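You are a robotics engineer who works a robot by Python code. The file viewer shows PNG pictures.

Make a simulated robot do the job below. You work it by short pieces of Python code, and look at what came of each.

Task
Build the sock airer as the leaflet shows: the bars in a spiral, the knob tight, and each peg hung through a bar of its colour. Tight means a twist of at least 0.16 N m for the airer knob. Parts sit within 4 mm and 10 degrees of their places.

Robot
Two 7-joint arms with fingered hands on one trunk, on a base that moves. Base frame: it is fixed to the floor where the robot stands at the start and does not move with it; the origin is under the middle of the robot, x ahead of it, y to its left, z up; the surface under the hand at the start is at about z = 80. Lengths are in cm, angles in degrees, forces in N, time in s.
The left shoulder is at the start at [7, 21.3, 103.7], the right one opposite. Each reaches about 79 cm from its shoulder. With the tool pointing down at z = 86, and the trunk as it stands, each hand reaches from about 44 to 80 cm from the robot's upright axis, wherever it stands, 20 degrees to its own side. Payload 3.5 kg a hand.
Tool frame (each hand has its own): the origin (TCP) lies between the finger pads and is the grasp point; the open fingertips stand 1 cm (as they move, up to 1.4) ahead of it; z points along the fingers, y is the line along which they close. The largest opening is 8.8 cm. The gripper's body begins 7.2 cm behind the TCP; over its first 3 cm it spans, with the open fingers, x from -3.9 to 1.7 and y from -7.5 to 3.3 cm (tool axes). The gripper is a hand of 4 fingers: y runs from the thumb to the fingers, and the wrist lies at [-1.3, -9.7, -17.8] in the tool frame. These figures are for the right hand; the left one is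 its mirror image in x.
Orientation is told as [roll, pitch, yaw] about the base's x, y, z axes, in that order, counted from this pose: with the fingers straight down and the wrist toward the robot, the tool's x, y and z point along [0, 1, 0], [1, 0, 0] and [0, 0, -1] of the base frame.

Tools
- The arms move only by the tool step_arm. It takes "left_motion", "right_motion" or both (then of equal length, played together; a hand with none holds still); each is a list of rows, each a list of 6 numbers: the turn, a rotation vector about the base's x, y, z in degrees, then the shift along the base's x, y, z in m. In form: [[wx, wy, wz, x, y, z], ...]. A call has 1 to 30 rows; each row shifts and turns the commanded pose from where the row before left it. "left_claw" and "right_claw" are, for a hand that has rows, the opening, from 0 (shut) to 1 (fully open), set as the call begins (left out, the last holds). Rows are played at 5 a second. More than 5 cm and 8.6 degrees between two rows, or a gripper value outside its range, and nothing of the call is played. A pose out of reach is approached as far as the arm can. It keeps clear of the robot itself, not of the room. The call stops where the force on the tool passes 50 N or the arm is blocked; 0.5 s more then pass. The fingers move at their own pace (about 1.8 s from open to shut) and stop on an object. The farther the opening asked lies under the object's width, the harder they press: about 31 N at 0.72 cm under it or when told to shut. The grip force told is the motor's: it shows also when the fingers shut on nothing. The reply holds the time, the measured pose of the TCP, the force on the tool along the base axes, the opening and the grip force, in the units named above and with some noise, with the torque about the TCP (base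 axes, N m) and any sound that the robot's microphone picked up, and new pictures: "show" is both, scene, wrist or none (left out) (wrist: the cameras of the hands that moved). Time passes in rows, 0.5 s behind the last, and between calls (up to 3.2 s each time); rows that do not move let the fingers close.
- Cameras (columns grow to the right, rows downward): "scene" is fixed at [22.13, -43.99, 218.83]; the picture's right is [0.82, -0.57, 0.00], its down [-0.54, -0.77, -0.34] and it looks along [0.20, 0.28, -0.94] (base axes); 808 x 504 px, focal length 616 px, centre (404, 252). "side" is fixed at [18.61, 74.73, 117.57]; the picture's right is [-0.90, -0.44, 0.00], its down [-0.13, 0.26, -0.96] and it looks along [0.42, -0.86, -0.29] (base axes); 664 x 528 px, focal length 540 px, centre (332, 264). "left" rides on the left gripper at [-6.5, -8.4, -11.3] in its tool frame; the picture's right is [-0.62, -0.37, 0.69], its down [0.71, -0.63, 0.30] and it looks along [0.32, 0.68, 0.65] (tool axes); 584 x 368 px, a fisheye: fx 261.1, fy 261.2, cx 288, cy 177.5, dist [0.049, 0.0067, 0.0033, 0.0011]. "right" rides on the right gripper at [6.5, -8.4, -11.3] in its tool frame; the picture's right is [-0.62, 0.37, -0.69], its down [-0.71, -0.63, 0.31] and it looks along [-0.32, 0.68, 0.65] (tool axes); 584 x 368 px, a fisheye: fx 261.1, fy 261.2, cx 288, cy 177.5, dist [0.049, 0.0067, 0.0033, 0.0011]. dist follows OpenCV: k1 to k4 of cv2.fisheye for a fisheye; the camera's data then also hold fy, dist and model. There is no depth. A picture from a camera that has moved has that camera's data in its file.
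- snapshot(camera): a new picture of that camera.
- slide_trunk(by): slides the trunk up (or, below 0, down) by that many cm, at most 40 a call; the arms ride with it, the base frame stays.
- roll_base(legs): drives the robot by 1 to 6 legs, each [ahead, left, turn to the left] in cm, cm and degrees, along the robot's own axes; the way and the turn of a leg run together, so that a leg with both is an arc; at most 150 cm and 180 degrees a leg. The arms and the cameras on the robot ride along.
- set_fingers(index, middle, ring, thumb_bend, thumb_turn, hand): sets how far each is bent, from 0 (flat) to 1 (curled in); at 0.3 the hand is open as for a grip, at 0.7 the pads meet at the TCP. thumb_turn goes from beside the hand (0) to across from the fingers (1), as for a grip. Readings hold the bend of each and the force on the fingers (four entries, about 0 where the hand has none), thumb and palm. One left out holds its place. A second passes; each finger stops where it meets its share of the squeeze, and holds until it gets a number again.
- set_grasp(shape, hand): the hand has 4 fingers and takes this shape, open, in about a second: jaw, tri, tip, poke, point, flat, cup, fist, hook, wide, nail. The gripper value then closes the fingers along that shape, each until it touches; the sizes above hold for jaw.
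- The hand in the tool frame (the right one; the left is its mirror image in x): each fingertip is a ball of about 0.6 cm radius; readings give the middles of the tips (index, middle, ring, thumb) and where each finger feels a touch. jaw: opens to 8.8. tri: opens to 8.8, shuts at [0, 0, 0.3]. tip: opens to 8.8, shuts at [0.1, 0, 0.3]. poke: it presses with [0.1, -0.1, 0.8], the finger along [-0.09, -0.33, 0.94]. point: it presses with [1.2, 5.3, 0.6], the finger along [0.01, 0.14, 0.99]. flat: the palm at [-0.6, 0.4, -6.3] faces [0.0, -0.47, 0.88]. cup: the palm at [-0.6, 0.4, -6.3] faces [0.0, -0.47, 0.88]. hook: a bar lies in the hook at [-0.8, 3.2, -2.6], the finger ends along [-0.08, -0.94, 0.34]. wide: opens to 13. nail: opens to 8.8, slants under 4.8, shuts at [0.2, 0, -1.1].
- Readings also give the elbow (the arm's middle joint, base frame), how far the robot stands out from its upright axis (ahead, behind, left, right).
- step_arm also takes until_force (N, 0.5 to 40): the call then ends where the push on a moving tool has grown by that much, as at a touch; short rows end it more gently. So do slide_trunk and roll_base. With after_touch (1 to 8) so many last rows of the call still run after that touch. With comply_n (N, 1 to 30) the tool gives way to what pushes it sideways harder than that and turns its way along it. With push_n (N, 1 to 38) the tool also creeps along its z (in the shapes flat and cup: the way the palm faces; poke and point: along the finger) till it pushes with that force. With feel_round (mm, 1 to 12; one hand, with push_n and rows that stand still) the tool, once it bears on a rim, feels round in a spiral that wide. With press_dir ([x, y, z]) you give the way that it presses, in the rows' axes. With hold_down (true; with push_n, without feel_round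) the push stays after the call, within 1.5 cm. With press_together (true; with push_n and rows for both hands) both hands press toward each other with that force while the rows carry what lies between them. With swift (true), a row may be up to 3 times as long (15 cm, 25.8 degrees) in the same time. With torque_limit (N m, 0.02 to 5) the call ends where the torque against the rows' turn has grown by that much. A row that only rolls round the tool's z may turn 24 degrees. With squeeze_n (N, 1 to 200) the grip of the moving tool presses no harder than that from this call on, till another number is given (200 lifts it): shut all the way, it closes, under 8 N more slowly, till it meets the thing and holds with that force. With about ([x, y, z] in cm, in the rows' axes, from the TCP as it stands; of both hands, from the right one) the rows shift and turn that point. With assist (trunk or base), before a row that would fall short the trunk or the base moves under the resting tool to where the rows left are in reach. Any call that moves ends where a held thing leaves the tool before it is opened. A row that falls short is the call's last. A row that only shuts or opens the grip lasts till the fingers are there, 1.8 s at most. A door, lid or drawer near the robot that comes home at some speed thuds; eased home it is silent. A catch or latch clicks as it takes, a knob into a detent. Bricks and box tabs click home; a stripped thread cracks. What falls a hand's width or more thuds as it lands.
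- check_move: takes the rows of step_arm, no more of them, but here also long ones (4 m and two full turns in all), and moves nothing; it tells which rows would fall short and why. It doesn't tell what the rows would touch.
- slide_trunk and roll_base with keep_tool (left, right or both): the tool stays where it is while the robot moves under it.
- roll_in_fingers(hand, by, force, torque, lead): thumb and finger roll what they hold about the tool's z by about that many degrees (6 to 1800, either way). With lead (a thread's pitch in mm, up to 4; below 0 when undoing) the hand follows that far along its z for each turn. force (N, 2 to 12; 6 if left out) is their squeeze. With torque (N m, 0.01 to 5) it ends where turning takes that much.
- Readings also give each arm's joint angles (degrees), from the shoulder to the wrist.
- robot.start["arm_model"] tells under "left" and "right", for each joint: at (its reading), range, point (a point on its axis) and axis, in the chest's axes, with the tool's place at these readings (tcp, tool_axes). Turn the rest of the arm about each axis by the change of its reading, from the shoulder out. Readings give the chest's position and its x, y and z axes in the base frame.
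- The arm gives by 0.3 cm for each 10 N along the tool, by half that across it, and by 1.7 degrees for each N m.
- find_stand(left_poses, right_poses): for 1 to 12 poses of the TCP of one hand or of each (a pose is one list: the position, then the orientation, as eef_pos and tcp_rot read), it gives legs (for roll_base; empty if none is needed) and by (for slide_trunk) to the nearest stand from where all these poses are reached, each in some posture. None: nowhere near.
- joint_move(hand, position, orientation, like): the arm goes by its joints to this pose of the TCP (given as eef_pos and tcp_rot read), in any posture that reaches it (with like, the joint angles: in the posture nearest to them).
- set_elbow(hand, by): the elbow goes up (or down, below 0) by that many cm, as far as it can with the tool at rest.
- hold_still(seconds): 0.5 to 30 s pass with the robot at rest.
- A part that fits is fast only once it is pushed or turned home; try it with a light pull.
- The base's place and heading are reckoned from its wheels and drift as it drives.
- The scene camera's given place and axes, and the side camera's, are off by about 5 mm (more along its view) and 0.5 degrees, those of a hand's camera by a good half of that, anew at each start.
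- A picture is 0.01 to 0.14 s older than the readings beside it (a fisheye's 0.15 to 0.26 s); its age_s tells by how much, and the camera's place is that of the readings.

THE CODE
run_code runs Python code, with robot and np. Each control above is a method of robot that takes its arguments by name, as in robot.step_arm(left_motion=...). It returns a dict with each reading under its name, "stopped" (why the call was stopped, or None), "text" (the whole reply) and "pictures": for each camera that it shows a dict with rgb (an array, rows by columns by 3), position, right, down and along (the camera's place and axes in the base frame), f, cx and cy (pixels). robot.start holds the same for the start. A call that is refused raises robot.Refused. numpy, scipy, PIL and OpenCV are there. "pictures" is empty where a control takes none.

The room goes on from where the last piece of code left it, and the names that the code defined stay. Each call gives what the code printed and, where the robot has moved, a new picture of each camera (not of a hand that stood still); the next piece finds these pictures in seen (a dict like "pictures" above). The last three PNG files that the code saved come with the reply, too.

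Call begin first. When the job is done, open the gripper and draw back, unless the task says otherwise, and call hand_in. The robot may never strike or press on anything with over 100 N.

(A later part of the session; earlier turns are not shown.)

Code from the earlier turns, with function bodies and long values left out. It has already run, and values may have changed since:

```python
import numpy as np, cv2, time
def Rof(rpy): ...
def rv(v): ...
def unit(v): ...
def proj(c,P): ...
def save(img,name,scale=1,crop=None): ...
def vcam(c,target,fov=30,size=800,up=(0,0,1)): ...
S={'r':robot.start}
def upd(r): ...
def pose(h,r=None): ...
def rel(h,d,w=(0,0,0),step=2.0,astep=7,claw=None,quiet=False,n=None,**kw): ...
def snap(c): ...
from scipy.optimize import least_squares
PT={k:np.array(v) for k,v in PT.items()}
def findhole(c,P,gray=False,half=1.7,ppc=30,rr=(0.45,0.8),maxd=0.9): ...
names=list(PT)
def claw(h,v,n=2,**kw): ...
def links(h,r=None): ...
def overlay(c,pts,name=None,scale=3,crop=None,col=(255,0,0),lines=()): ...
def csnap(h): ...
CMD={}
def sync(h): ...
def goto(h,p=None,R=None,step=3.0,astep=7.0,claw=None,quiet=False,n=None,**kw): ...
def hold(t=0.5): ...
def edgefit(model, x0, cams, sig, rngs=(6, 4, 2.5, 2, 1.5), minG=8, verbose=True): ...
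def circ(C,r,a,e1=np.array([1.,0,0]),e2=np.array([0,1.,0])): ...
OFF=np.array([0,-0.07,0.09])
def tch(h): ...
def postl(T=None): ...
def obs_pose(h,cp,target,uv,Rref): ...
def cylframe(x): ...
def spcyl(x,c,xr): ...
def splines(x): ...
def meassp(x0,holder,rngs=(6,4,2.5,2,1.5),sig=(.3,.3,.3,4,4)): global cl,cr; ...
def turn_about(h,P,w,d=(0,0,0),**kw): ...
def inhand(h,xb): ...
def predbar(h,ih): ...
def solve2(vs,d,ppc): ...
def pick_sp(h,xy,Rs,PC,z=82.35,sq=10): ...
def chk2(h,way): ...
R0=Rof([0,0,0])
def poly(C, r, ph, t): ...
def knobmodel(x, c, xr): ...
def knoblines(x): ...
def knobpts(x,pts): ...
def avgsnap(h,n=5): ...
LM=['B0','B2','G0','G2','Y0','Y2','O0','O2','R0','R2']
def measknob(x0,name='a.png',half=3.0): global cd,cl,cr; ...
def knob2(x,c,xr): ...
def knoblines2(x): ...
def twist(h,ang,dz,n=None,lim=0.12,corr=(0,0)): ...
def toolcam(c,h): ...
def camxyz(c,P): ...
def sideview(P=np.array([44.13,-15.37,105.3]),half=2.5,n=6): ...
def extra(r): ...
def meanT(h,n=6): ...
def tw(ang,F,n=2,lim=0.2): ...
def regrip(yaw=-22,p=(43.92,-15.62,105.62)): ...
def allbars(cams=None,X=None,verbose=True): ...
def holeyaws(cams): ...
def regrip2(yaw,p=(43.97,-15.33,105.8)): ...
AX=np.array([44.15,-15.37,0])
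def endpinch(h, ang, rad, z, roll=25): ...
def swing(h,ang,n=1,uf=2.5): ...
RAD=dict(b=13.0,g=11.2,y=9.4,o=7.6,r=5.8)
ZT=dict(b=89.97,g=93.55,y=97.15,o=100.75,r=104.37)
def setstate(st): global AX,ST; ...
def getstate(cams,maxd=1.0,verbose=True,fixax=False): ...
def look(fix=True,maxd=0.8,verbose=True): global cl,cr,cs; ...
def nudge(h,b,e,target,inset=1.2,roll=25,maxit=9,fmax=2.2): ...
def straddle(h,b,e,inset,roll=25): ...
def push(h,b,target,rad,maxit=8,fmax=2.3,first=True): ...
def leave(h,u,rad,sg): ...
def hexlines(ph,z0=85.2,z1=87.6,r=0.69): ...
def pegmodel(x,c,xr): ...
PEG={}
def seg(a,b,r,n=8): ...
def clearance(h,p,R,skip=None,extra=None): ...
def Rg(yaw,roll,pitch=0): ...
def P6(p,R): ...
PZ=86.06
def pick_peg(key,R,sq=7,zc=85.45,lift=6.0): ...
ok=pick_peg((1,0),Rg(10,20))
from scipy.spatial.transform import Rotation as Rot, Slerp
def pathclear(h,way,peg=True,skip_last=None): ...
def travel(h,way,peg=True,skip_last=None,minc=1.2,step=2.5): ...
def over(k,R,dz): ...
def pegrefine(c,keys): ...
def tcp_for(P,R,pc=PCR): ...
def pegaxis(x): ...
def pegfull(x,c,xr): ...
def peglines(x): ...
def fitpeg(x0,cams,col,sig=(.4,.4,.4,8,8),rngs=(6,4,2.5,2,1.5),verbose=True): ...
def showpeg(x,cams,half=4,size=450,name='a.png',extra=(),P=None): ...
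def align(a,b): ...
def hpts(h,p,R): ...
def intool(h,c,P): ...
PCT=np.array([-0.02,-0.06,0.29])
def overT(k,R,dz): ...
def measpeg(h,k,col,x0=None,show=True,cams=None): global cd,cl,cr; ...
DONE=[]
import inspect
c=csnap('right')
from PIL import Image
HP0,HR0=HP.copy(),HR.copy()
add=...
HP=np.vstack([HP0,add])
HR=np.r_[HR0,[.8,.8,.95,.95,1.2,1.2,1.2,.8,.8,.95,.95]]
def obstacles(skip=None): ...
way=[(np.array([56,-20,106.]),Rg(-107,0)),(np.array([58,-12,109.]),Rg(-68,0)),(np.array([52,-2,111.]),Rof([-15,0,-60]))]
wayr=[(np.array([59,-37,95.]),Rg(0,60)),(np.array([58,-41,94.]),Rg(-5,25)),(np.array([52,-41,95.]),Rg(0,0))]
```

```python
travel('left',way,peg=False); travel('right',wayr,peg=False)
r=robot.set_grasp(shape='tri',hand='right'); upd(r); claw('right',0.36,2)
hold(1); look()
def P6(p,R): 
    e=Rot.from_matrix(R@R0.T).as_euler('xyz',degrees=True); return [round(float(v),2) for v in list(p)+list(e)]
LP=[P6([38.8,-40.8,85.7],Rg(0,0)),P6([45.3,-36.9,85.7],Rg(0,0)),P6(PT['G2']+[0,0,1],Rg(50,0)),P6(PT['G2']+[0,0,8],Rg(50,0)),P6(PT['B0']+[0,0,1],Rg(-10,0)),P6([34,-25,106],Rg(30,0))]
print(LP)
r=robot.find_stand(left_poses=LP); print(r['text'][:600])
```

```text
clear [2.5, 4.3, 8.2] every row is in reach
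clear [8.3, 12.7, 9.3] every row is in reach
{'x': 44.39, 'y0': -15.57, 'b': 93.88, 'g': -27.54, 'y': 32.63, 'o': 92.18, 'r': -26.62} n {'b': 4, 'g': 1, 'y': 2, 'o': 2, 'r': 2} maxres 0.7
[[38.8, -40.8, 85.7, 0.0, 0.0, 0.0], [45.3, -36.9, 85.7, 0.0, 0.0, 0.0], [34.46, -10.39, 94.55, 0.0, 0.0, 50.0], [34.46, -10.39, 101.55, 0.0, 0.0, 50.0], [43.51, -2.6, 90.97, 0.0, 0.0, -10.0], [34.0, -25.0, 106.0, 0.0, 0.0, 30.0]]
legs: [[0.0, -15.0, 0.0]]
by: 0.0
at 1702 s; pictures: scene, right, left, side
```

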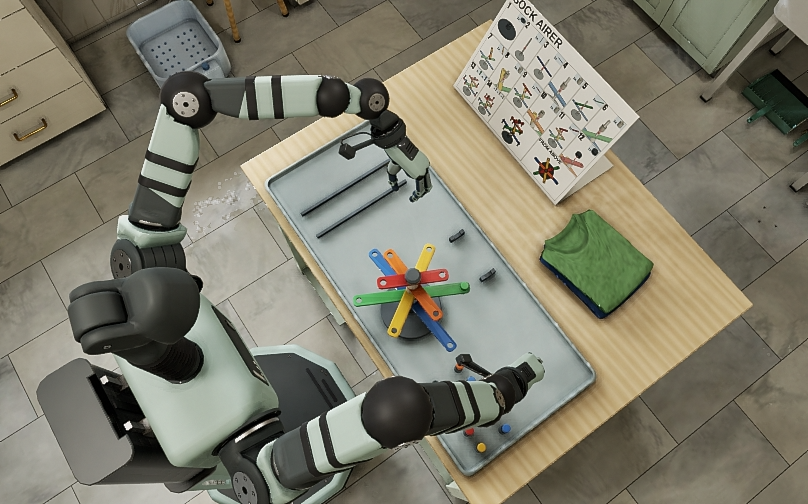

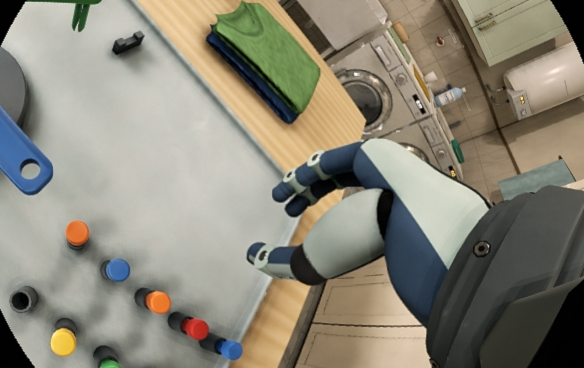

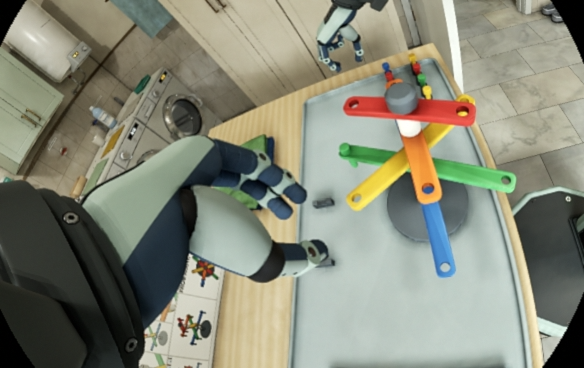

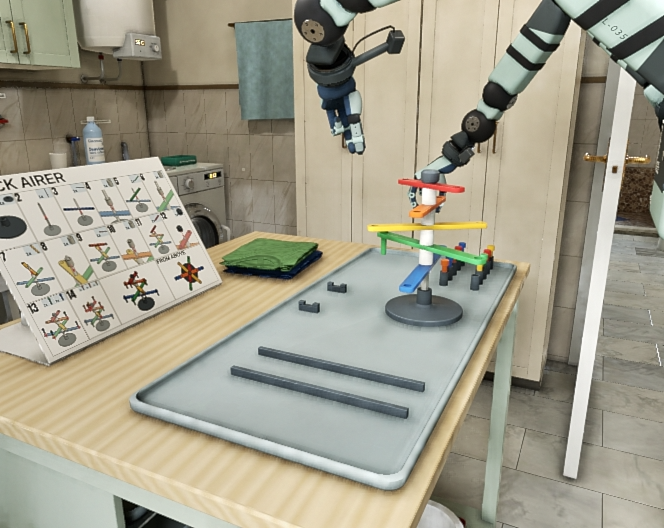

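```python
def pick3(h,key,R,sq=7,zc=85.5,lift=6.5,op=0.36):
    cc,x=PEG[key]
    Pg=np.array([x[0],x[1],zc])-OFF-R@PCT
    t=chk2(h,[(Pg+[0,0,7],R),(Pg,R)]); assert 'every' in t,t
    pc=pathclear(h,[(Pg+[0,0,7],R),(Pg,R)],False); print('clear',pc); assert min(pc)>0.9
    goto(h,Pg+[0,0,7],R,claw=op,step=2.5,quiet=True); goto(h,Pg+[0,0,2.2],R,step=1.2,quiet=True); hold(1)
    c=avgsnap(h,2); y,T=edgefit(pegmodel,np.array([x[0],x[1],PZ,0.81,1.08]),[c],[.4,.4,.004,.03,.05],(5,3,2,1.5),verbose=False)
    p,Rm=pose(h); e=y[:2]-(p+OFF+Rm@PCT)[:2]; print('peg',y.round(2),'pinch error',e.round(2))
    a=np.linspace(0,2*np.pi,24); im0=overlay(vcam(c,y[:3]-[0,0,1],24,400),[],None,1,lines=[circ(y[:3],y[3],a),circ(y[:3]-[0,0,y[4]],y[3],a)])
    assert np.linalg.norm(e)<0.5
    r=rel(h,[e[0]*.8,e[1]*.8,Pg[2]-p[2]],step=0.45,until_force=2.5,alpha=0,quiet=True)
    if r['stopped']: print('STOP',r['stopped']); save(im0,'a.png'); return False
    r=hold(.6); print('at',r[h+'_eef_pos'],'want',Pg.round(2)); c0=csnap(h)
    claw(h,0.0,n=3,squeeze_n=sq); r=hold(.8); tch(h); print('gap',r[h+'_finger_gap']); c1=csnap(h); S['pz']=r[h+'_eef_pos'][2]
    ff=r[h+'_finger forces']; ok=min(ff[0],ff[1])>1.0 and ff[4]>2.5 and r[h+'_finger_gap']>0.6
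    if ok:
        r=rel(h,[0,0,3.5],step=0.5,until_force=3.5,alpha=0,quiet=True)
        if r['stopped']: print('STOP',r['stopped']); ok=False
        else: rel(h,[0,0,lift-3.5],step=1,quiet=True)
    r=hold(.6); tch(h); print('gap',r[h+'_finger_gap']); c2=csnap(h)
    sl=(slice(180,320),slice(200,340)) if h=='right' else (slice(180,320),slice(240,380))
    save(np.hstack([im0]+[cv2.resize(c['rgb'][sl],(400,400),interpolation=cv2.INTER_CUBIC) for c in (c0,c1,c2)]),'a.png'); return ok
# observer: left camera looking at B2 from the far side
for cand in [([60,-22,99],Rg(-100,0)),([60,-24,97],Rg(-90,0)),([58,-26,99],Rg(-110,0)),([56,-20,106],Rg(-107,0))]:
    p,R=np.array(cand[0],float),cand[1]; C=p+R@[-6.5,-8.4,-11.3]; d=PT['B2']-C
    print(cand[0],'cam',C.round(1),'dist',np.linalg.norm(d).round(1),'off-axis',np.degrees(np.arccos(unit(d)@(R@[.32,.68,.65]))).round(0),'clear',round(clearance('left',p,R),1))
```

```text
[60, -22, 99] cam [ 55.1 -12.6 110.3] dist 27.6 off-axis 34.0 clear 5.4
[60, -24, 97] cam [ 53.5 -15.6 108.3] dist 23.9 off-axis 41.0 clear 3.6
[58, -26, 99] cam [ 54.8 -15.9 110.3] dist 25.8 off-axis 31.0 clear 5.4
[56, -20, 106] cam [ 52.2 -10.1 117.3] dist 33.7 off-axis 24.0 clear 4.4
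at 1702 s; pictures: none, as the robot has not moved
```

```python
travel('left',[(np.array([60,-12,108.]),Rg(-75,0)),(np.array([61,-22,100.]),Rg(-100,0))],peg=False)
ok=pick3('right',(0,1),Rg(0,0)); print(ok)
```

```text
clear [9.1, 6.7] left hand would fall short: row 4 (row 4: the arm is stretched; short by 6.5 cm and 12.0 degrees; no clear posture reaches the last pose from here; it does with the base 10.0 cm ahead and 0.0 to the l
Traceback (most recent call last):
  File "code199", line 1, in <module>
    travel('left',[(np.array([60,-12,108.]),Rg(-75,0)),(np.array([61,-22,100.]),Rg(-100,0))],peg=False)
    ~~~~~~^^^^^^^^^^^^^^^^^^^^^^^^^^^^^^^^^^^^^^^^^^^^^^^^^^^^^^^^^^^^^^^^^^^^^^^^^^^^^^^^^^^^^^^^^^^^^
  File "code170", line 14, in travel
    assert min(cl_)>=minc and 'every' in t
           ^^^^^^^^^^^^^^^^^^^^^^^^^^^^^^^
AssertionError
at 1702 s; pictures: scene, side
```

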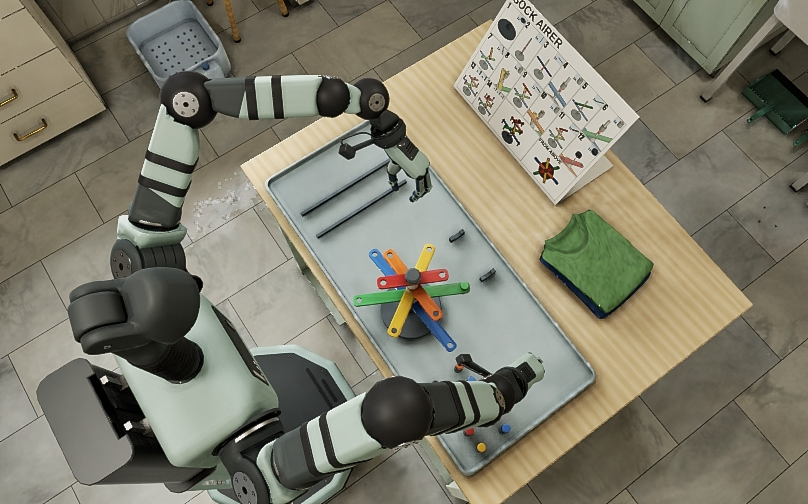

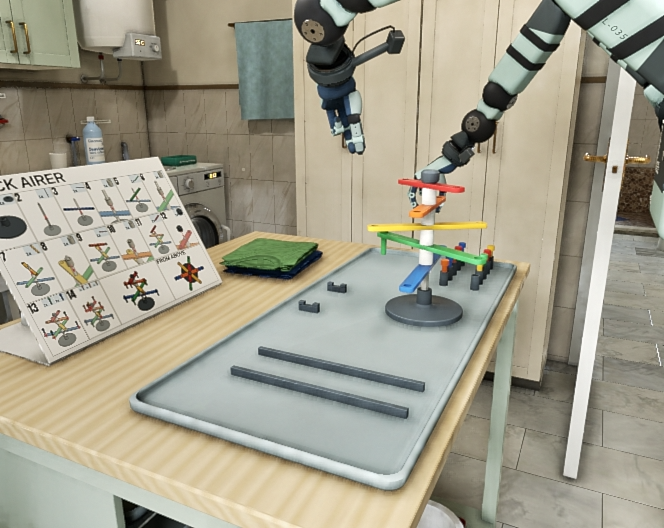

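```python
def losclear(C,P,skip=None):
    OP,OR=obstacles(skip); d=P-C; t=np.clip((OP-C)@d/(d@d),0,0.93); return (np.linalg.norm(C+t[:,None]*d-OP,axis=1)-OR).min()
def obsinfo(h,p,R,P,skip=None):
    C=p+R@[6.5*(1 if h=='right' else -1),-8.4,-11.3]; d=P-C; dt=R.T@unit(d)
    al=np.array([-.32 if h=='right' else .32,.68,.65])
    return dict(cam=C.round(1).tolist(),dist=round(np.linalg.norm(d),1),off=round(np.degrees(np.arccos(dt@al))),dtool=dt.round(2).tolist(),clear=round(clearance(h,p,R),1),los=round(losclear(C,P,skip),1))
for cand in [([63,-22,102],Rg(-80,25)),([64,-25,100],Rg(-80,30)),([62,-24,101],Rg(-70,30)),([64,-22,100],Rg(-70,20)),([66,-26,100],Rg(-70,35))]:
    p,R=np.array(cand[0],float),cand[1]
    print(cand[0],obsinfo('left',p,R,PT['B2']+[0,0,1],'b'),chk2('left',[(np.array([60,-12,108.]),Rg(-75,10)),(p,R)])[:60])
```

```text
[63, -22, 102] {'cam': [51.0, -15.6, 109.5], 'dist': np.float64(23.3), 'off': 59, 'dtool': [-0.64, 0.5, 0.58], 'clear': np.float64(3.0), 'los': np.float64(-0.1)} every row is in reach
[64, -25, 100] {'cam': [51.4, -18.7, 106.5], 'dist': np.float64(19.4), 'off': 67, 'dtool': [-0.75, 0.44, 0.49], 'clear': np.float64(0.3), 'los': np.float64(0.7)} every row is in reach
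[62, -24, 101] {'cam': [48.5, -20.0, 107.5], 'dist': np.float64(18.9), 'off': 66, 'dtool': [-0.71, 0.37, 0.6], 'clear': np.float64(1.0), 'los': np.float64(1.1)} every row is in reach
[64, -22, 100] {'cam': [51.8, -17.5, 108.4], 'dist': np.float64(21.6), 'off': 65, 'dtool': [-0.7, 0.38, 0.6], 'clear': np.float64(2.3), 'los': np.float64(0.5)} every row is in reach
[66, -26, 100] {'cam': [52.0, -22.1, 105.5], 'dist': np.float64(17.3), 'off': 83, 'dtool': [-0.89, 0.21, 0.41], 'clear': np.float64(0.3), 'los': np.float64(3.3)} every row is in reach
at 1702 s; pictures: scene, side
```

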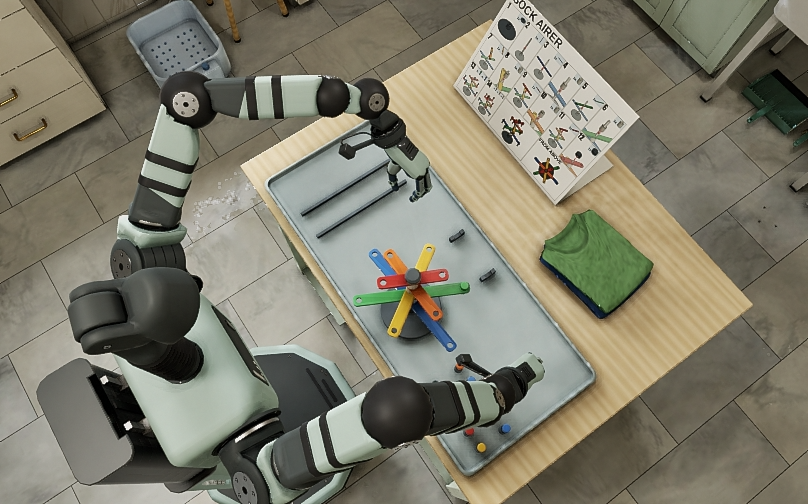

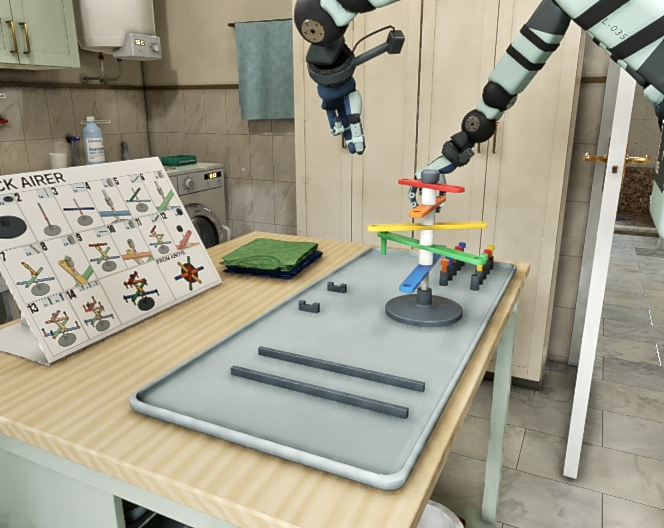

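```python
cs=avgsnap('scene',2)
def ray(c,u,v):
    d=np.array(c['along'])+(u-c['cx'])/c['f']*np.array(c['right'])+(v-c['cy'])/c['f']*np.array(c['down']); return d
def unp(c,u,v,z):
    d=ray(c,u,v); C=np.array(c['position']); return C+d*(z-C[2])/d[2]
im=cv2.resize(cs['rgb'][270:504,180:540],None,fx=3.2,fy=3.2,interpolation=cv2.INTER_CUBIC); save(im,'a.png')
for uv,z in [((345,385),25),((362,440),25),((312,348),25),((420,440),0),((420,440),40),((455,490),60),((330,312),60)]: print(uv,z,unp(cs,*uv,z).round(1))
RP=[P6([38.8,-48.8,85.7],Rg(0,0)),P6([45.3,-32.9,85.7],Rg(0,0)),P6(PT['B2']+[0,0,1],Rg(10,0)),P6(PT['Y2']+[0,0,6],Rg(10,0)),P6(PT['O2']+[0,0,6],Rg(10,0)),P6(PT['R0']+[0,0,6],Rg(45,0)),P6(PT['R2']+[0,0,6],Rg(55,0))]
LP2=LP+[P6(PT['O0']+[0,0,6],Rg(-10,0)),P6(PT['Y0']+[0,0,1],Rg(-60,0)),P6([38.8,-44.8,85.7],Rg(0,0))]
r=robot.find_stand(left_poses=LP2,right_poses=RP); print(r['text'][:600])
```

```text
(345, 385) 25 [ 22.8 -12.5  25. ]
(362, 440) 25 [ 18.2 -29.1  25. ]
(312, 348) 25 [20.5  3.1 25. ]
(420, 440) 0 [ 33.9 -38.4   0. ]
(420, 440) 40 [ 31.7 -39.4  40. ]
(455, 490) 60 [ 30.9 -54.1  60. ]
(330, 312) 60 [29.8  0.  60. ]
legs: [[0.0, -7.5, 0.0], [0.0, 0.0, -15.0]]
by: 0.0
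at 1702 s; pictures: scene, side, a.png
```

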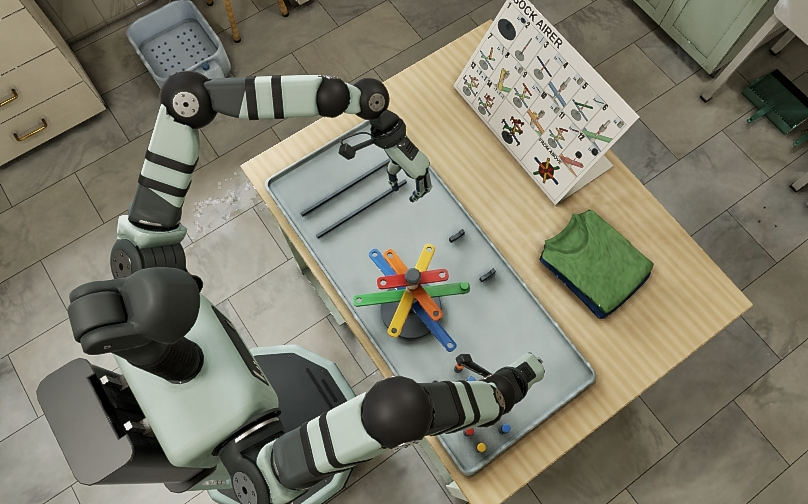

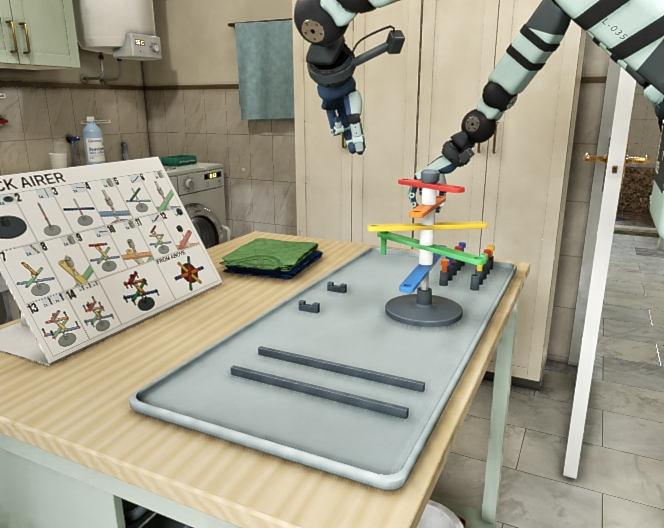

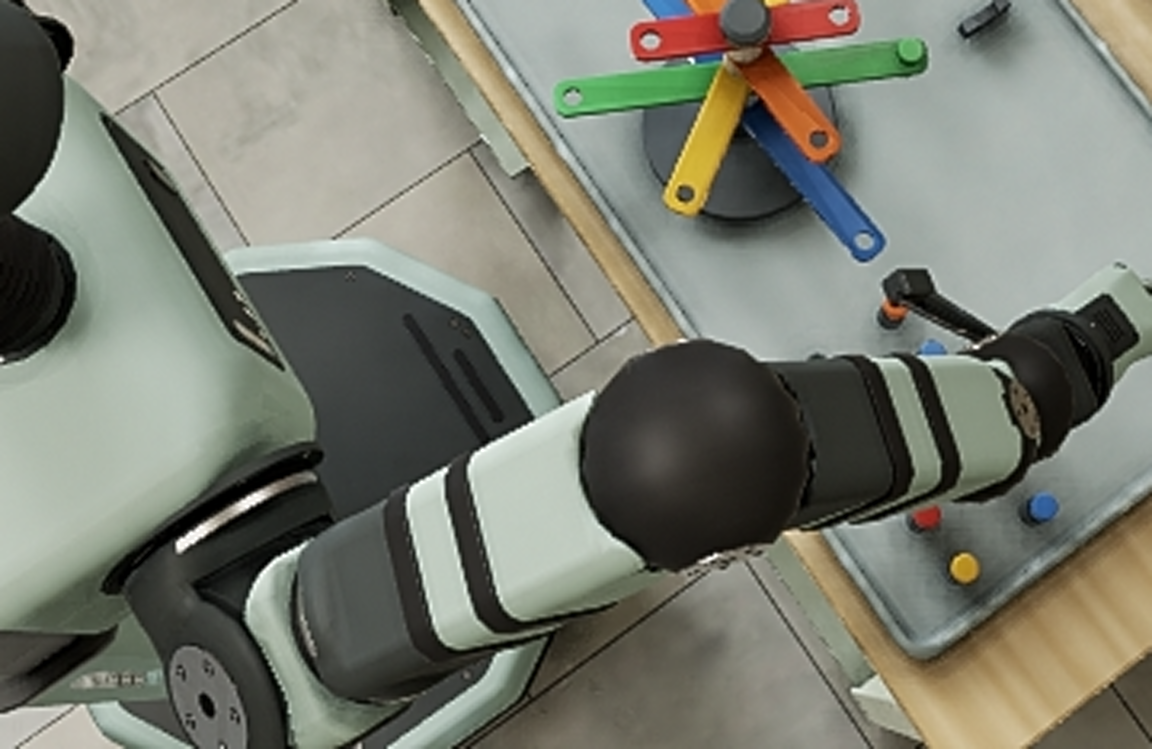

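```python
goto('left',np.array([56,4,115.]),Rof([-15,0,-60]),quiet=True)
print(S['r']['right_elbow'],S['r']['left_elbow'])
r=robot.roll_base(legs=[[0,-16,0]]); upd(r); extra(r); print(r['robot x, y, heading'],r['right_elbow'],r['left_elbow'])
hold(1); sync('left') if sync.__code__.co_argcount else sync()
if sync.__code__.co_argcount: sync('right')
print(CMD['left'][0],CMD['right'][0])
```

```text
[25.52, -37.5, 136.92] [26.9, 21.23, 133.05]
[]
[-1.98, -27.39, -0.0] [25.67, -53.53, 136.67] [26.83, 4.83, 132.88]
[ 56.04 -11.98 115.12] [ 51.77 -57.36  95.04]
at 1706 s; pictures: scene, right, left, side
```

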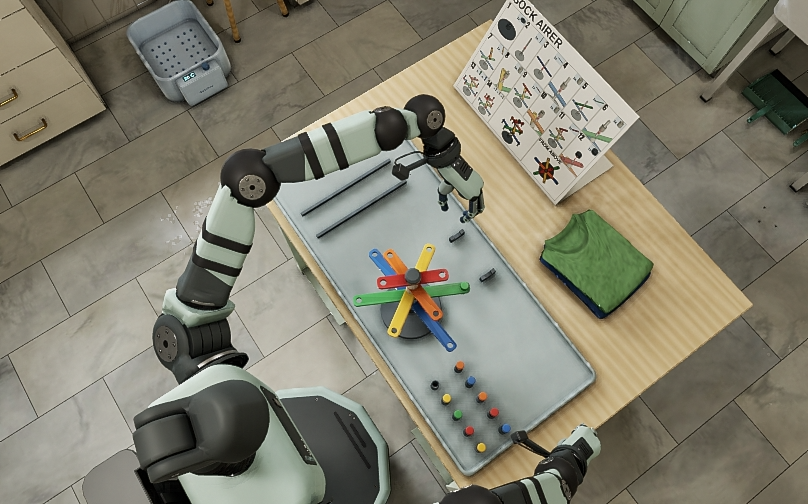

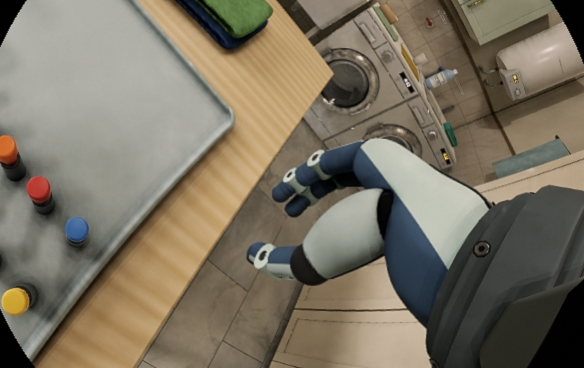

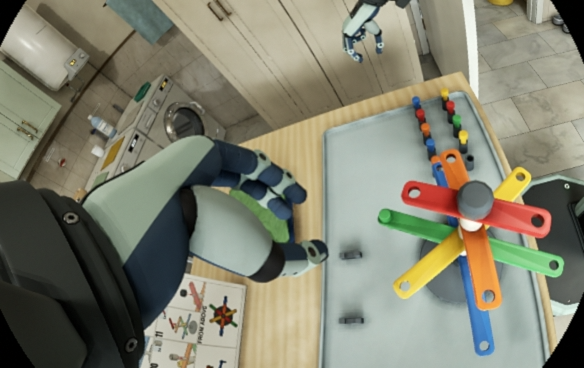

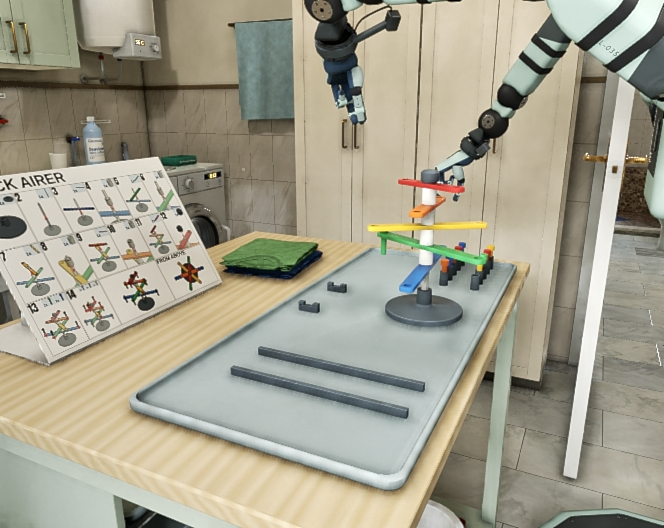

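```python
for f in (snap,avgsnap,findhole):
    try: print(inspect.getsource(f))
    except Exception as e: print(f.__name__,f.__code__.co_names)
print(OFF)
def camoff(h,keys,n=3):
    out=[]
    for i in range(n):
        c=csnap(h); ob=[]
        for k in keys:
            f=findhole(c,PT[k],maxd=0.9,half=1.85)
            if f: ob.append((k,f[0]))
        def res(x):
            d=dict(c); d['position']=np.array(c['position'])+x
            return np.concatenate([(proj(d,PT[k])-uv)/0.3 for k,uv in ob]+[x/[1,1,.1]])
        s=least_squares(res,np.zeros(3),loss='soft_l1'); out.append(s.x); print(len(ob),s.x.round(2),np.abs(s.fun).max().round(1))
    return np.mean(out,0)
d=camoff('left',[k for k in LM if k not in DONE])
```

```text
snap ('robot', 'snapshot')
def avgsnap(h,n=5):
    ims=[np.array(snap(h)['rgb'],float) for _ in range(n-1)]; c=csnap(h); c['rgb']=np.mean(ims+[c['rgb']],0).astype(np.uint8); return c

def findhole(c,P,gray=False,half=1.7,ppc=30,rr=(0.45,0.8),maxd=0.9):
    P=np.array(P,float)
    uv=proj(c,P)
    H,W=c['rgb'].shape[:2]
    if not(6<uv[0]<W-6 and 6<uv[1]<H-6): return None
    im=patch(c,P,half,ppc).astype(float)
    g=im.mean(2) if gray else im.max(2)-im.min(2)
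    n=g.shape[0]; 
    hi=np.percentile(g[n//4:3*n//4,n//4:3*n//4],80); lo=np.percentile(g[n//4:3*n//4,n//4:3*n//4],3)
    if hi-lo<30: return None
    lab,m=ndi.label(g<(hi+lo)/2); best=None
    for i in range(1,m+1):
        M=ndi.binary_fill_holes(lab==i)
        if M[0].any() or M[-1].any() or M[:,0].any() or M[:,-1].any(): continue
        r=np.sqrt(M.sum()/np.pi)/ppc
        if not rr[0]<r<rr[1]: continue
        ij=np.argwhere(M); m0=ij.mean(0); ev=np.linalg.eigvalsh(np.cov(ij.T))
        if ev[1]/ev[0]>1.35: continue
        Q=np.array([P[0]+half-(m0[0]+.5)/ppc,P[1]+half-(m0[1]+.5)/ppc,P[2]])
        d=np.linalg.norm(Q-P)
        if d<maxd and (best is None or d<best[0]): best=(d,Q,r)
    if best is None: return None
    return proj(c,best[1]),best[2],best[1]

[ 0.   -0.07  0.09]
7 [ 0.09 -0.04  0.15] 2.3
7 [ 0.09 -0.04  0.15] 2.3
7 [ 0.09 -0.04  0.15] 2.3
at 1706 s; pictures: none, as the robot has not moved
```

```python
print(chk2('right',[(np.array([54,-62,100.]),Rg(0,0))]))
goto('right',np.array([54,-62,100.]),Rg(0,0),quiet=True); print(S['r']['right_elbow'])
Pk=np.array([38.81,-40.77,85.7])
for yp in (-20,0,20):
  for yg in (35,45,55):
    Rp=Rg(yp,0); RG=Rg(yg,0)
    way=[(np.array([48,-30,114.]),Rg(-40,0)),(Pk+[0,0,16],Rp),(Pk,Rp),(Pk+[0,0,8],Rp),(np.array([34,-32,104.]),Rg((yp+yg)/2,0)),(np.array([32,-18,104.5]),RG),(overT('G2',RG,8),RG),(overT('G2',RG,0.8),RG)]
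    print(yp,yg,pathclear('left',way,True,'g'),chk2('left',way)[:150])
```

```text
every row is in reach
[23.3, -55.62, 137.85]
-20 35 [5.3, 9.4, 8.5, 8.5, 9.2, 3.1, 0.6, 1.7] left hand would fall short: row 12, 13 (row 12: joint 4 at its end (1 is at the shoulder); short by 4.0 cm and 0.0 degrees; the last pose is in reach 
-20 45 [5.3, 9.4, 8.5, 8.5, 9.1, 3.1, 1.0, 2.0] every row is in reach
-20 55 [5.3, 9.4, 8.5, 8.5, 9.0, 3.1, 1.5, 2.3] every row is in reach
0 35 [5.3, 9.4, 7.5, 7.5, 9.0, 3.1, 0.6, 1.7] left hand would fall short: row 4, 5, 8, 9, 12, 13 (row 4: the arm would meet the robot's body; short by 1.0 cm and 2.0 degrees; the last pose is in r
0 45 [5.3, 9.4, 7.5, 7.5, 8.9, 3.1, 1.0, 2.0] left hand would fall short: row 4, 5, 8, 9, 10 (row 4: the arm would meet the robot's body; short by 1.0 cm and 2.0 degrees; another posture of the ar
0 55 [5.3, 9.4, 7.5, 7.5, 8.9, 3.1, 1.5, 2.3] left hand would fall short: row 4, 5, 8, 9, 10, 11 (row 4: the arm would meet the robot's body; short by 1.0 cm and 2.0 degrees; another posture of th
20 35 [5.3, 9.4, 7.0, 7.0, 8.8, 3.1, 0.6, 1.7] left hand would fall short: row 5, 6, 7, 8, 9, 10, 13, 14 (row 5: the arm would meet the robot's body; short by 4.2 cm and 14.0 degrees; the last pose
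20 45 [5.3, 9.4, 7.0, 7.0, 8.9, 3.1, 1.0, 2.0] left hand would fall short: row 5, 6, 7, 8, 9, 10, 11 (row 5: the arm would meet the robot's body; short by 4.2 cm and 14.0 degrees; another posture o
20 55 [5.3, 9.4, 7.0, 7.0, 8.9, 3.1, 1.5, 2.3] left hand would fall short: row 5, 6, 7, 8, 9, 10, 11 (row 5: the arm would meet the robot's body; short by 4.2 cm and 14.0 degrees; another posture o
at 1707 s; pictures: scene, right, side
```

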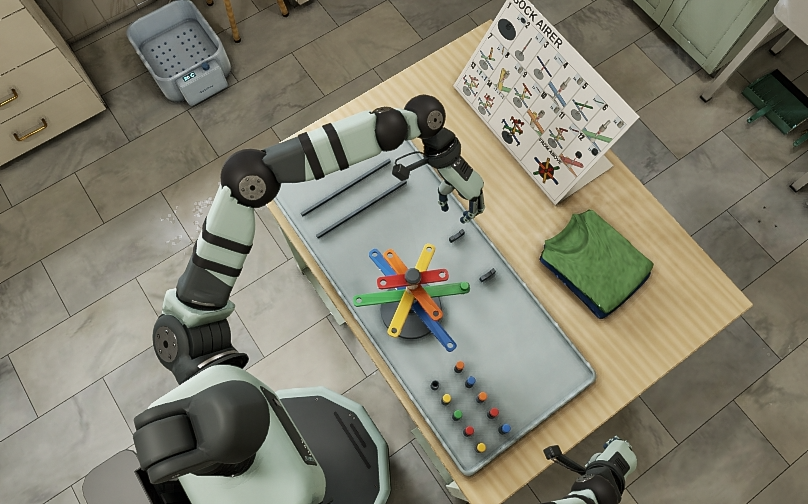

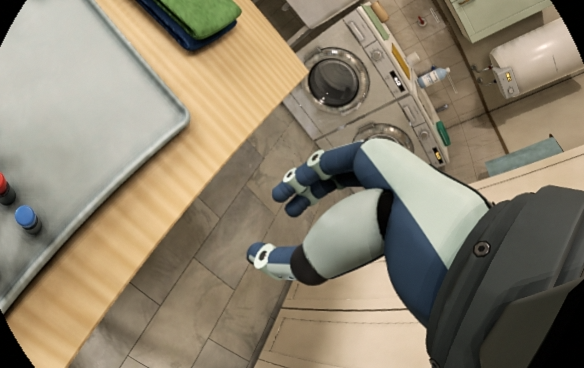

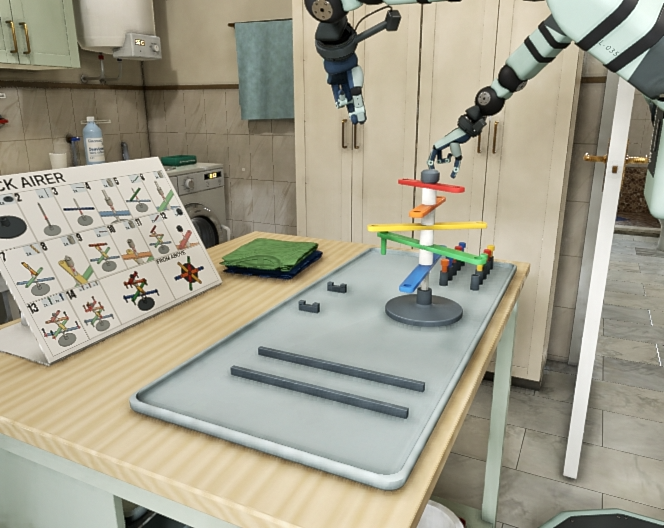

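```python
def syncall():
    if sync.__code__.co_argcount: sync('left'); sync('right')
    else: sync()
r=robot.roll_base(legs=[[-5,0,0]]); upd(r); extra(r); print(r['robot x, y, heading'])
hold(1); syncall(); print(CMD['left'][0],CMD['right'][0])
d=camoff('left',[k for k in LM if k not in DONE],1)
for yp in (-20,-10,0):
  for yg in (45,55):
    Rp=Rg(yp,0); RG=Rg(yg,0)
    way=[(np.array([46,-30,114.]),Rg(-40,0)),(Pk+[0,0,16],Rp),(Pk,Rp),(Pk+[0,0,8],Rp),(np.array([33,-32,104.]),Rg((yp+yg)/2,0)),(np.array([31,-19,104.]),RG),(np.array([31.5,-10.5,101.5]),RG),(overT('G2',RG,6.2),RG),(overT('G2',RG,0.8),RG)]
    print(yp,yg,pathclear('left',way,True,'g'),chk2('left',way)[:150])
```

```text
[]
[-7.0, -27.43, -0.0]
[ 50.93 -12.08 115.  ] [ 49.   -61.92  99.91]
6 [-0.   -0.06  0.18] 2.3
-20 45 [4.4, 9.3, 8.5, 8.5, 9.6, 3.8, 2.7, 1.0, 2.0] every row is in reach
-20 55 [4.4, 9.3, 8.5, 8.5, 9.5, 3.8, 3.0, 1.0, 2.3] every row is in reach
-10 45 [4.4, 9.3, 8.0, 8.0, 9.5, 3.8, 2.7, 1.0, 2.0] every row is in reach
-10 55 [4.4, 9.3, 8.0, 8.0, 9.4, 3.8, 3.0, 1.0, 2.3] every row is in reach
0 45 [4.4, 9.3, 7.5, 7.5, 9.4, 3.8, 2.7, 1.0, 2.0] every row is in reach
0 55 [4.4, 9.3, 7.5, 7.5, 9.4, 3.8, 3.0, 1.0, 2.3] left hand would fall short: row 9 (row 9: the arm would meet the robot's body; short by 3.7 cm and 7.0 degrees; another posture of the arm reaches the
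at 1709 s; pictures: scene, right, left, side
```

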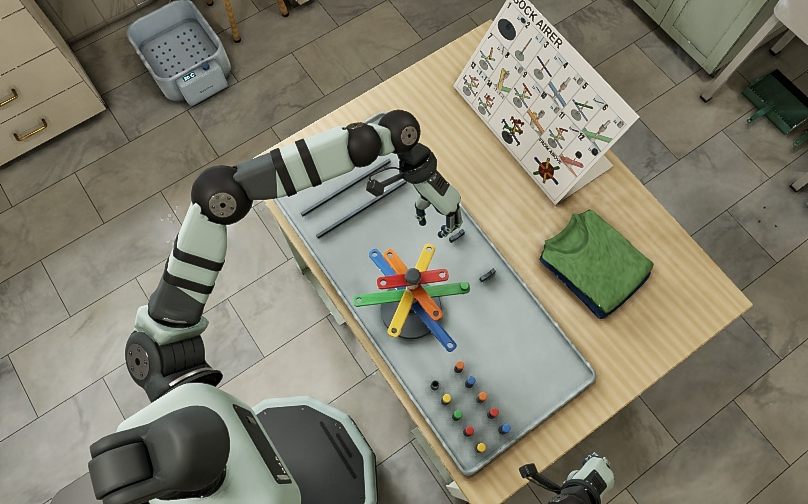

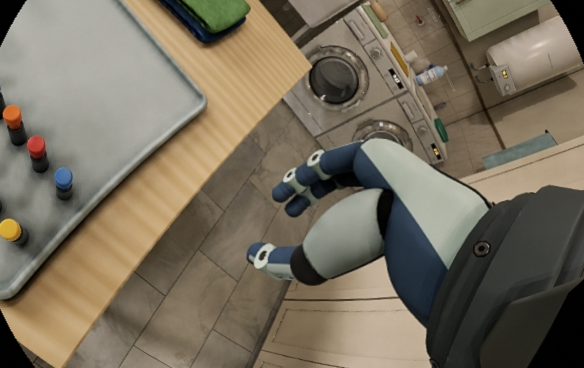

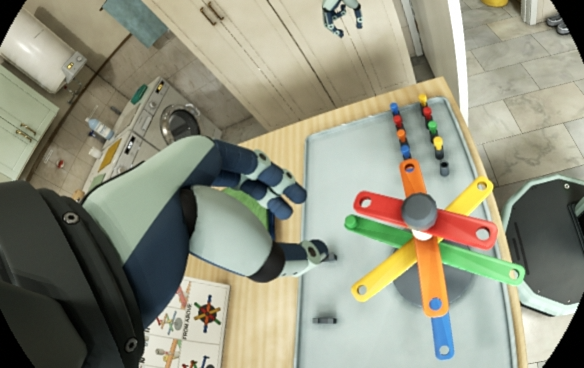

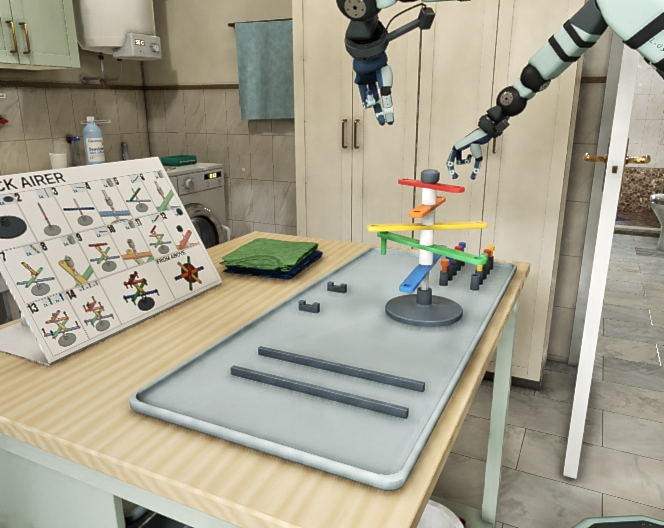

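```python
Rp=Rg(-12,0)
travel('left',[(np.array([46,-30,115.]),Rg(-40,0)),(Pk+[0,0,16],Rp)],peg=False)
links('left')
ok=pick3('left',(1,2),Rp); print(ok); links('left')
```

```text
clear [7.2, 12.0] every row is in reach
left q [134.8, -16.1, 64.9, 92.8, 55.6, -4.4, 10.0] elbow [ 20.7 -16.8 134.6] j5 [ 24.6 -36.7 125.1] j6 [ 29.3 -37.7 119.7] j7 [ 32.5 -38.4 115.3] tcp [ 38.5 -40.9 101.9]
clear [10.6, 8.0]
peg [ 38.88 -40.89  86.06   0.78   1.08] pinch error [ 0.15 -0.15]
Traceback (most recent call last):
  File "code206", line 4, in <module>
    ok=pick3('left',(1,2),Rp); print(ok); links('left')
  File "code198", line 9, in pick3
    a=np.linspace(0,2*np.pi,24); im0=overlay(vcam(c,y[:3]-[0,0,1],24,400),[],None,1,lines=[circ(y[:3],y[3],a),circ(y[:3]-[0,0,y[4]],y[3],a)])
                                             ~~~~^^^^^^^^^^^^^^^^^^^^^^^^
TypeError: ray() missing 1 required positional argument: 'v'
at 1721 s; pictures: scene, left, side
```

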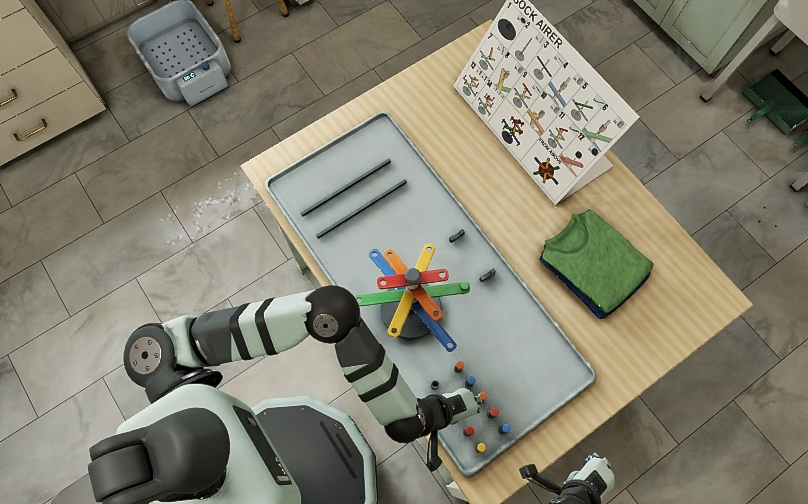

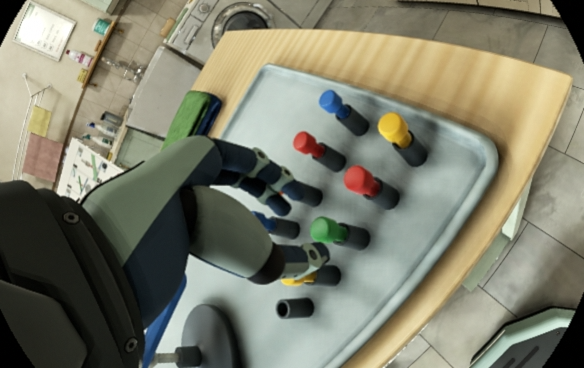

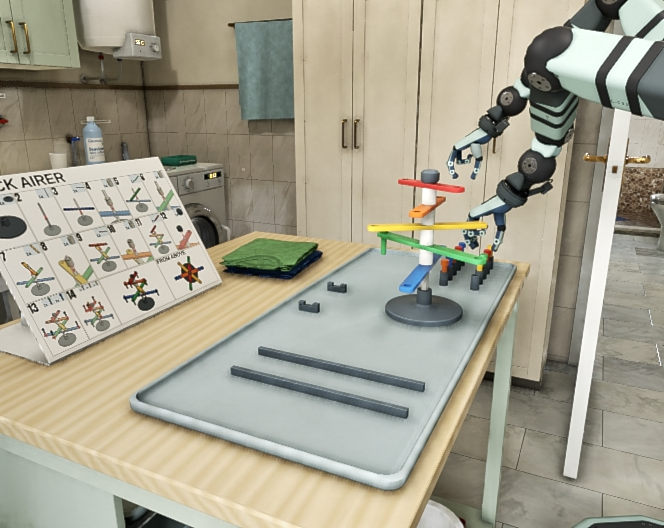

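```python
import types
for nm,f in list(globals().items()):
    if isinstance(f,types.FunctionType):
        def names(co): 
            s=set(co.co_names)
            for k in co.co_consts:
                if isinstance(k,types.CodeType): s|=names(k)
            return s
        u=names(f.__code__)&{'ray','unp','add','P6','LP','RP','Pk','camoff','obsinfo'}
        if u: print(nm,u)
import dis
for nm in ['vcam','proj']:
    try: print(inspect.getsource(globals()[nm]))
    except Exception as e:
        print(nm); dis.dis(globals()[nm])
```

```text
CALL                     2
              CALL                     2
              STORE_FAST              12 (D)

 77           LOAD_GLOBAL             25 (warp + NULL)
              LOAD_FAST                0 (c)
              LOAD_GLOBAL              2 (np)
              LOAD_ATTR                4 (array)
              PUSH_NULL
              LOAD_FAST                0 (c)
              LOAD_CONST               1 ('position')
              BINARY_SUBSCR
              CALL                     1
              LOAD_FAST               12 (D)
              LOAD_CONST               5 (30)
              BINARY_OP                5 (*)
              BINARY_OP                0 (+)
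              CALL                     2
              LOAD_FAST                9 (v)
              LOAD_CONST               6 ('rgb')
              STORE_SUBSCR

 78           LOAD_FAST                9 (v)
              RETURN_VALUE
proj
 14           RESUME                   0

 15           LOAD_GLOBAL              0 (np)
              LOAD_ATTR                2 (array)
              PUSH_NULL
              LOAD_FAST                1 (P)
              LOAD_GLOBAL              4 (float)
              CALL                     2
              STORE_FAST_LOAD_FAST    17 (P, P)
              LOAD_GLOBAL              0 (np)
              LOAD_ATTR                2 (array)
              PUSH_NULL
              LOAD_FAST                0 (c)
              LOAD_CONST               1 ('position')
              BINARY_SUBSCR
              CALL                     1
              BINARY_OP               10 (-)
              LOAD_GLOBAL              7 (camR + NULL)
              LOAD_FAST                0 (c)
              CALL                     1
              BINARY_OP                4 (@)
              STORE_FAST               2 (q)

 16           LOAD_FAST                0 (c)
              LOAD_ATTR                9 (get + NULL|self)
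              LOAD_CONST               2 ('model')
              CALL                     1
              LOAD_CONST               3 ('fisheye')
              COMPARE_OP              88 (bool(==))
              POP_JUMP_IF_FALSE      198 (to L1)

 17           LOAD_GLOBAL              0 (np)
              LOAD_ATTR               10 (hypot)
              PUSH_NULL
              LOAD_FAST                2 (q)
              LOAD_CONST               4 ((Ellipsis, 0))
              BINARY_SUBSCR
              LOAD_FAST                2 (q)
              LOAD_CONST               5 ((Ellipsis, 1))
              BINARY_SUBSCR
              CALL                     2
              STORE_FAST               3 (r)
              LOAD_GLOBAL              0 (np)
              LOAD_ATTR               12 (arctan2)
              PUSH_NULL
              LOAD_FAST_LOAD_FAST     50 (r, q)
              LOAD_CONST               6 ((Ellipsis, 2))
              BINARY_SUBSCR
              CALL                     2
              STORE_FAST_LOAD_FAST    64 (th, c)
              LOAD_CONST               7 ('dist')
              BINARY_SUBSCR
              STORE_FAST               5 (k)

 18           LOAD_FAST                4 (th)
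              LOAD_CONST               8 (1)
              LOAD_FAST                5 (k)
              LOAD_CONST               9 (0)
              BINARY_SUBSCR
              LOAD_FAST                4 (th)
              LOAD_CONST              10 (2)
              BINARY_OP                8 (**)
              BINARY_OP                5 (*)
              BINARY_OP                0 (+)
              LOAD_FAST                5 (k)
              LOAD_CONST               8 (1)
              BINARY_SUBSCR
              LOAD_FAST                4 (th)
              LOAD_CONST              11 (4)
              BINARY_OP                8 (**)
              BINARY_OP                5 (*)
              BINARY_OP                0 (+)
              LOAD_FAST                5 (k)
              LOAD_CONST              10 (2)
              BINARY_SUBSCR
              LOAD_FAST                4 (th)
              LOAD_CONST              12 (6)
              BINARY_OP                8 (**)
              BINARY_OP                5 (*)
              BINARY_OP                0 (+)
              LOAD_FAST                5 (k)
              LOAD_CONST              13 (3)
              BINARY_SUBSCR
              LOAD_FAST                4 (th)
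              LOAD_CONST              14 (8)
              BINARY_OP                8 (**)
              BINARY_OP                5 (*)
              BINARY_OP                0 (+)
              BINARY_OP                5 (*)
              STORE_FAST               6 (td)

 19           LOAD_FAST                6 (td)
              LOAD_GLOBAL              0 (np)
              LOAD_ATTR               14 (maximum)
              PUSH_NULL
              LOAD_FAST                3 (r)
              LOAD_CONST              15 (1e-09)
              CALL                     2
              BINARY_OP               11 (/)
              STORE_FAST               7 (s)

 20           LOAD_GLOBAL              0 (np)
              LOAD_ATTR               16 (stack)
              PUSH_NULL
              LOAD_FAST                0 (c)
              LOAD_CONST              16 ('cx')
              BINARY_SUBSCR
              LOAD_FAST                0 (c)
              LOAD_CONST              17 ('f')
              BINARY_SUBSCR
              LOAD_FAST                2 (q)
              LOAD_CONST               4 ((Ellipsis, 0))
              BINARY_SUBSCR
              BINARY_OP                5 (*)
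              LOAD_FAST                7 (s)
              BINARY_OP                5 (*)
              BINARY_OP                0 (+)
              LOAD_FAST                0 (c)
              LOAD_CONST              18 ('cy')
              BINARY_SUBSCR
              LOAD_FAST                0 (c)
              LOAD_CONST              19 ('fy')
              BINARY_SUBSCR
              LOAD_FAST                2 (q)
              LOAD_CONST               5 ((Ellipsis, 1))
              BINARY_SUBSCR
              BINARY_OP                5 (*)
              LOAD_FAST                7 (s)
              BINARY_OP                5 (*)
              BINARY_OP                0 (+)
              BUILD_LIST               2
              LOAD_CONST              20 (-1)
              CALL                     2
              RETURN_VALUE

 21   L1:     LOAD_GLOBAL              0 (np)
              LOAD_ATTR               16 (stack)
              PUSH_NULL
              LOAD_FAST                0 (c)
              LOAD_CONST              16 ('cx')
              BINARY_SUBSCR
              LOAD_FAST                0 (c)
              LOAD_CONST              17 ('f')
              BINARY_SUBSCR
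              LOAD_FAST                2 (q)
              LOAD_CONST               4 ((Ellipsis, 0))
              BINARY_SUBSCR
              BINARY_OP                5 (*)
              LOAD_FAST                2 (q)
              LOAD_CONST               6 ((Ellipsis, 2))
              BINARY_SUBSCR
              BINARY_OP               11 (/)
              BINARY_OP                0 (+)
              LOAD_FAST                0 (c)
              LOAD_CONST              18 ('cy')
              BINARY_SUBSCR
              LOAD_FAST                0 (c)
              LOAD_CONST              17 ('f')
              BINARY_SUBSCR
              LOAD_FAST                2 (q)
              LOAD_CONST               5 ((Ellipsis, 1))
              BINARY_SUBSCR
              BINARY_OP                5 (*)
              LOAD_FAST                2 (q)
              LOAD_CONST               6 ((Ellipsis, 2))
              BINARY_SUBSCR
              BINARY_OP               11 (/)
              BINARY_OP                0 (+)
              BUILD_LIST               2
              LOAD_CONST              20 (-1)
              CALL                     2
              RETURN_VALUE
at 1721 s; pictures: none, as the robot has not moved
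```

```python
def names(co): 
    s=set(co.co_names)
    for k in co.co_consts:
        if isinstance(k,types.CodeType): s|=names(k)
    return s
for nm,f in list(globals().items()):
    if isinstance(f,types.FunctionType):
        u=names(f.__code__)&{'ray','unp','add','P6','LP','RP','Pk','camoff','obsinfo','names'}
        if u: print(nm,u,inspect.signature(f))
ins=[(i.opname,i.argrepr) for i in dis.get_instructions(vcam)]
print(' '.join(a or o for o,a in ins))
```

```text
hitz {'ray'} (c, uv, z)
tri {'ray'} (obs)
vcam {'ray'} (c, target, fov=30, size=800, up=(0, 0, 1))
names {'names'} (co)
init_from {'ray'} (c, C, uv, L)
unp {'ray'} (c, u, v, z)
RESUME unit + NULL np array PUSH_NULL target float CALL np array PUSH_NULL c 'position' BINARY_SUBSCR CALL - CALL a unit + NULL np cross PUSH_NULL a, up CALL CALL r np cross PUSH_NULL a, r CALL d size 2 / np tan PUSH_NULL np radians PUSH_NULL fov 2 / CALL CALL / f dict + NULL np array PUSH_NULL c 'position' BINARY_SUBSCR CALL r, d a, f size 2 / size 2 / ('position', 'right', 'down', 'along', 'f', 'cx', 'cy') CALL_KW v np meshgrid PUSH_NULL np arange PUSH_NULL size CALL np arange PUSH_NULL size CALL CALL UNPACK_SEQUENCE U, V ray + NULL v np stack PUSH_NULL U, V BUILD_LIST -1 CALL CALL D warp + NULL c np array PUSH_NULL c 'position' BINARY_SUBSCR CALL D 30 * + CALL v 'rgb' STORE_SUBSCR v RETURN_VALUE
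at 1721 s; pictures: none, as the robot has not moved
```

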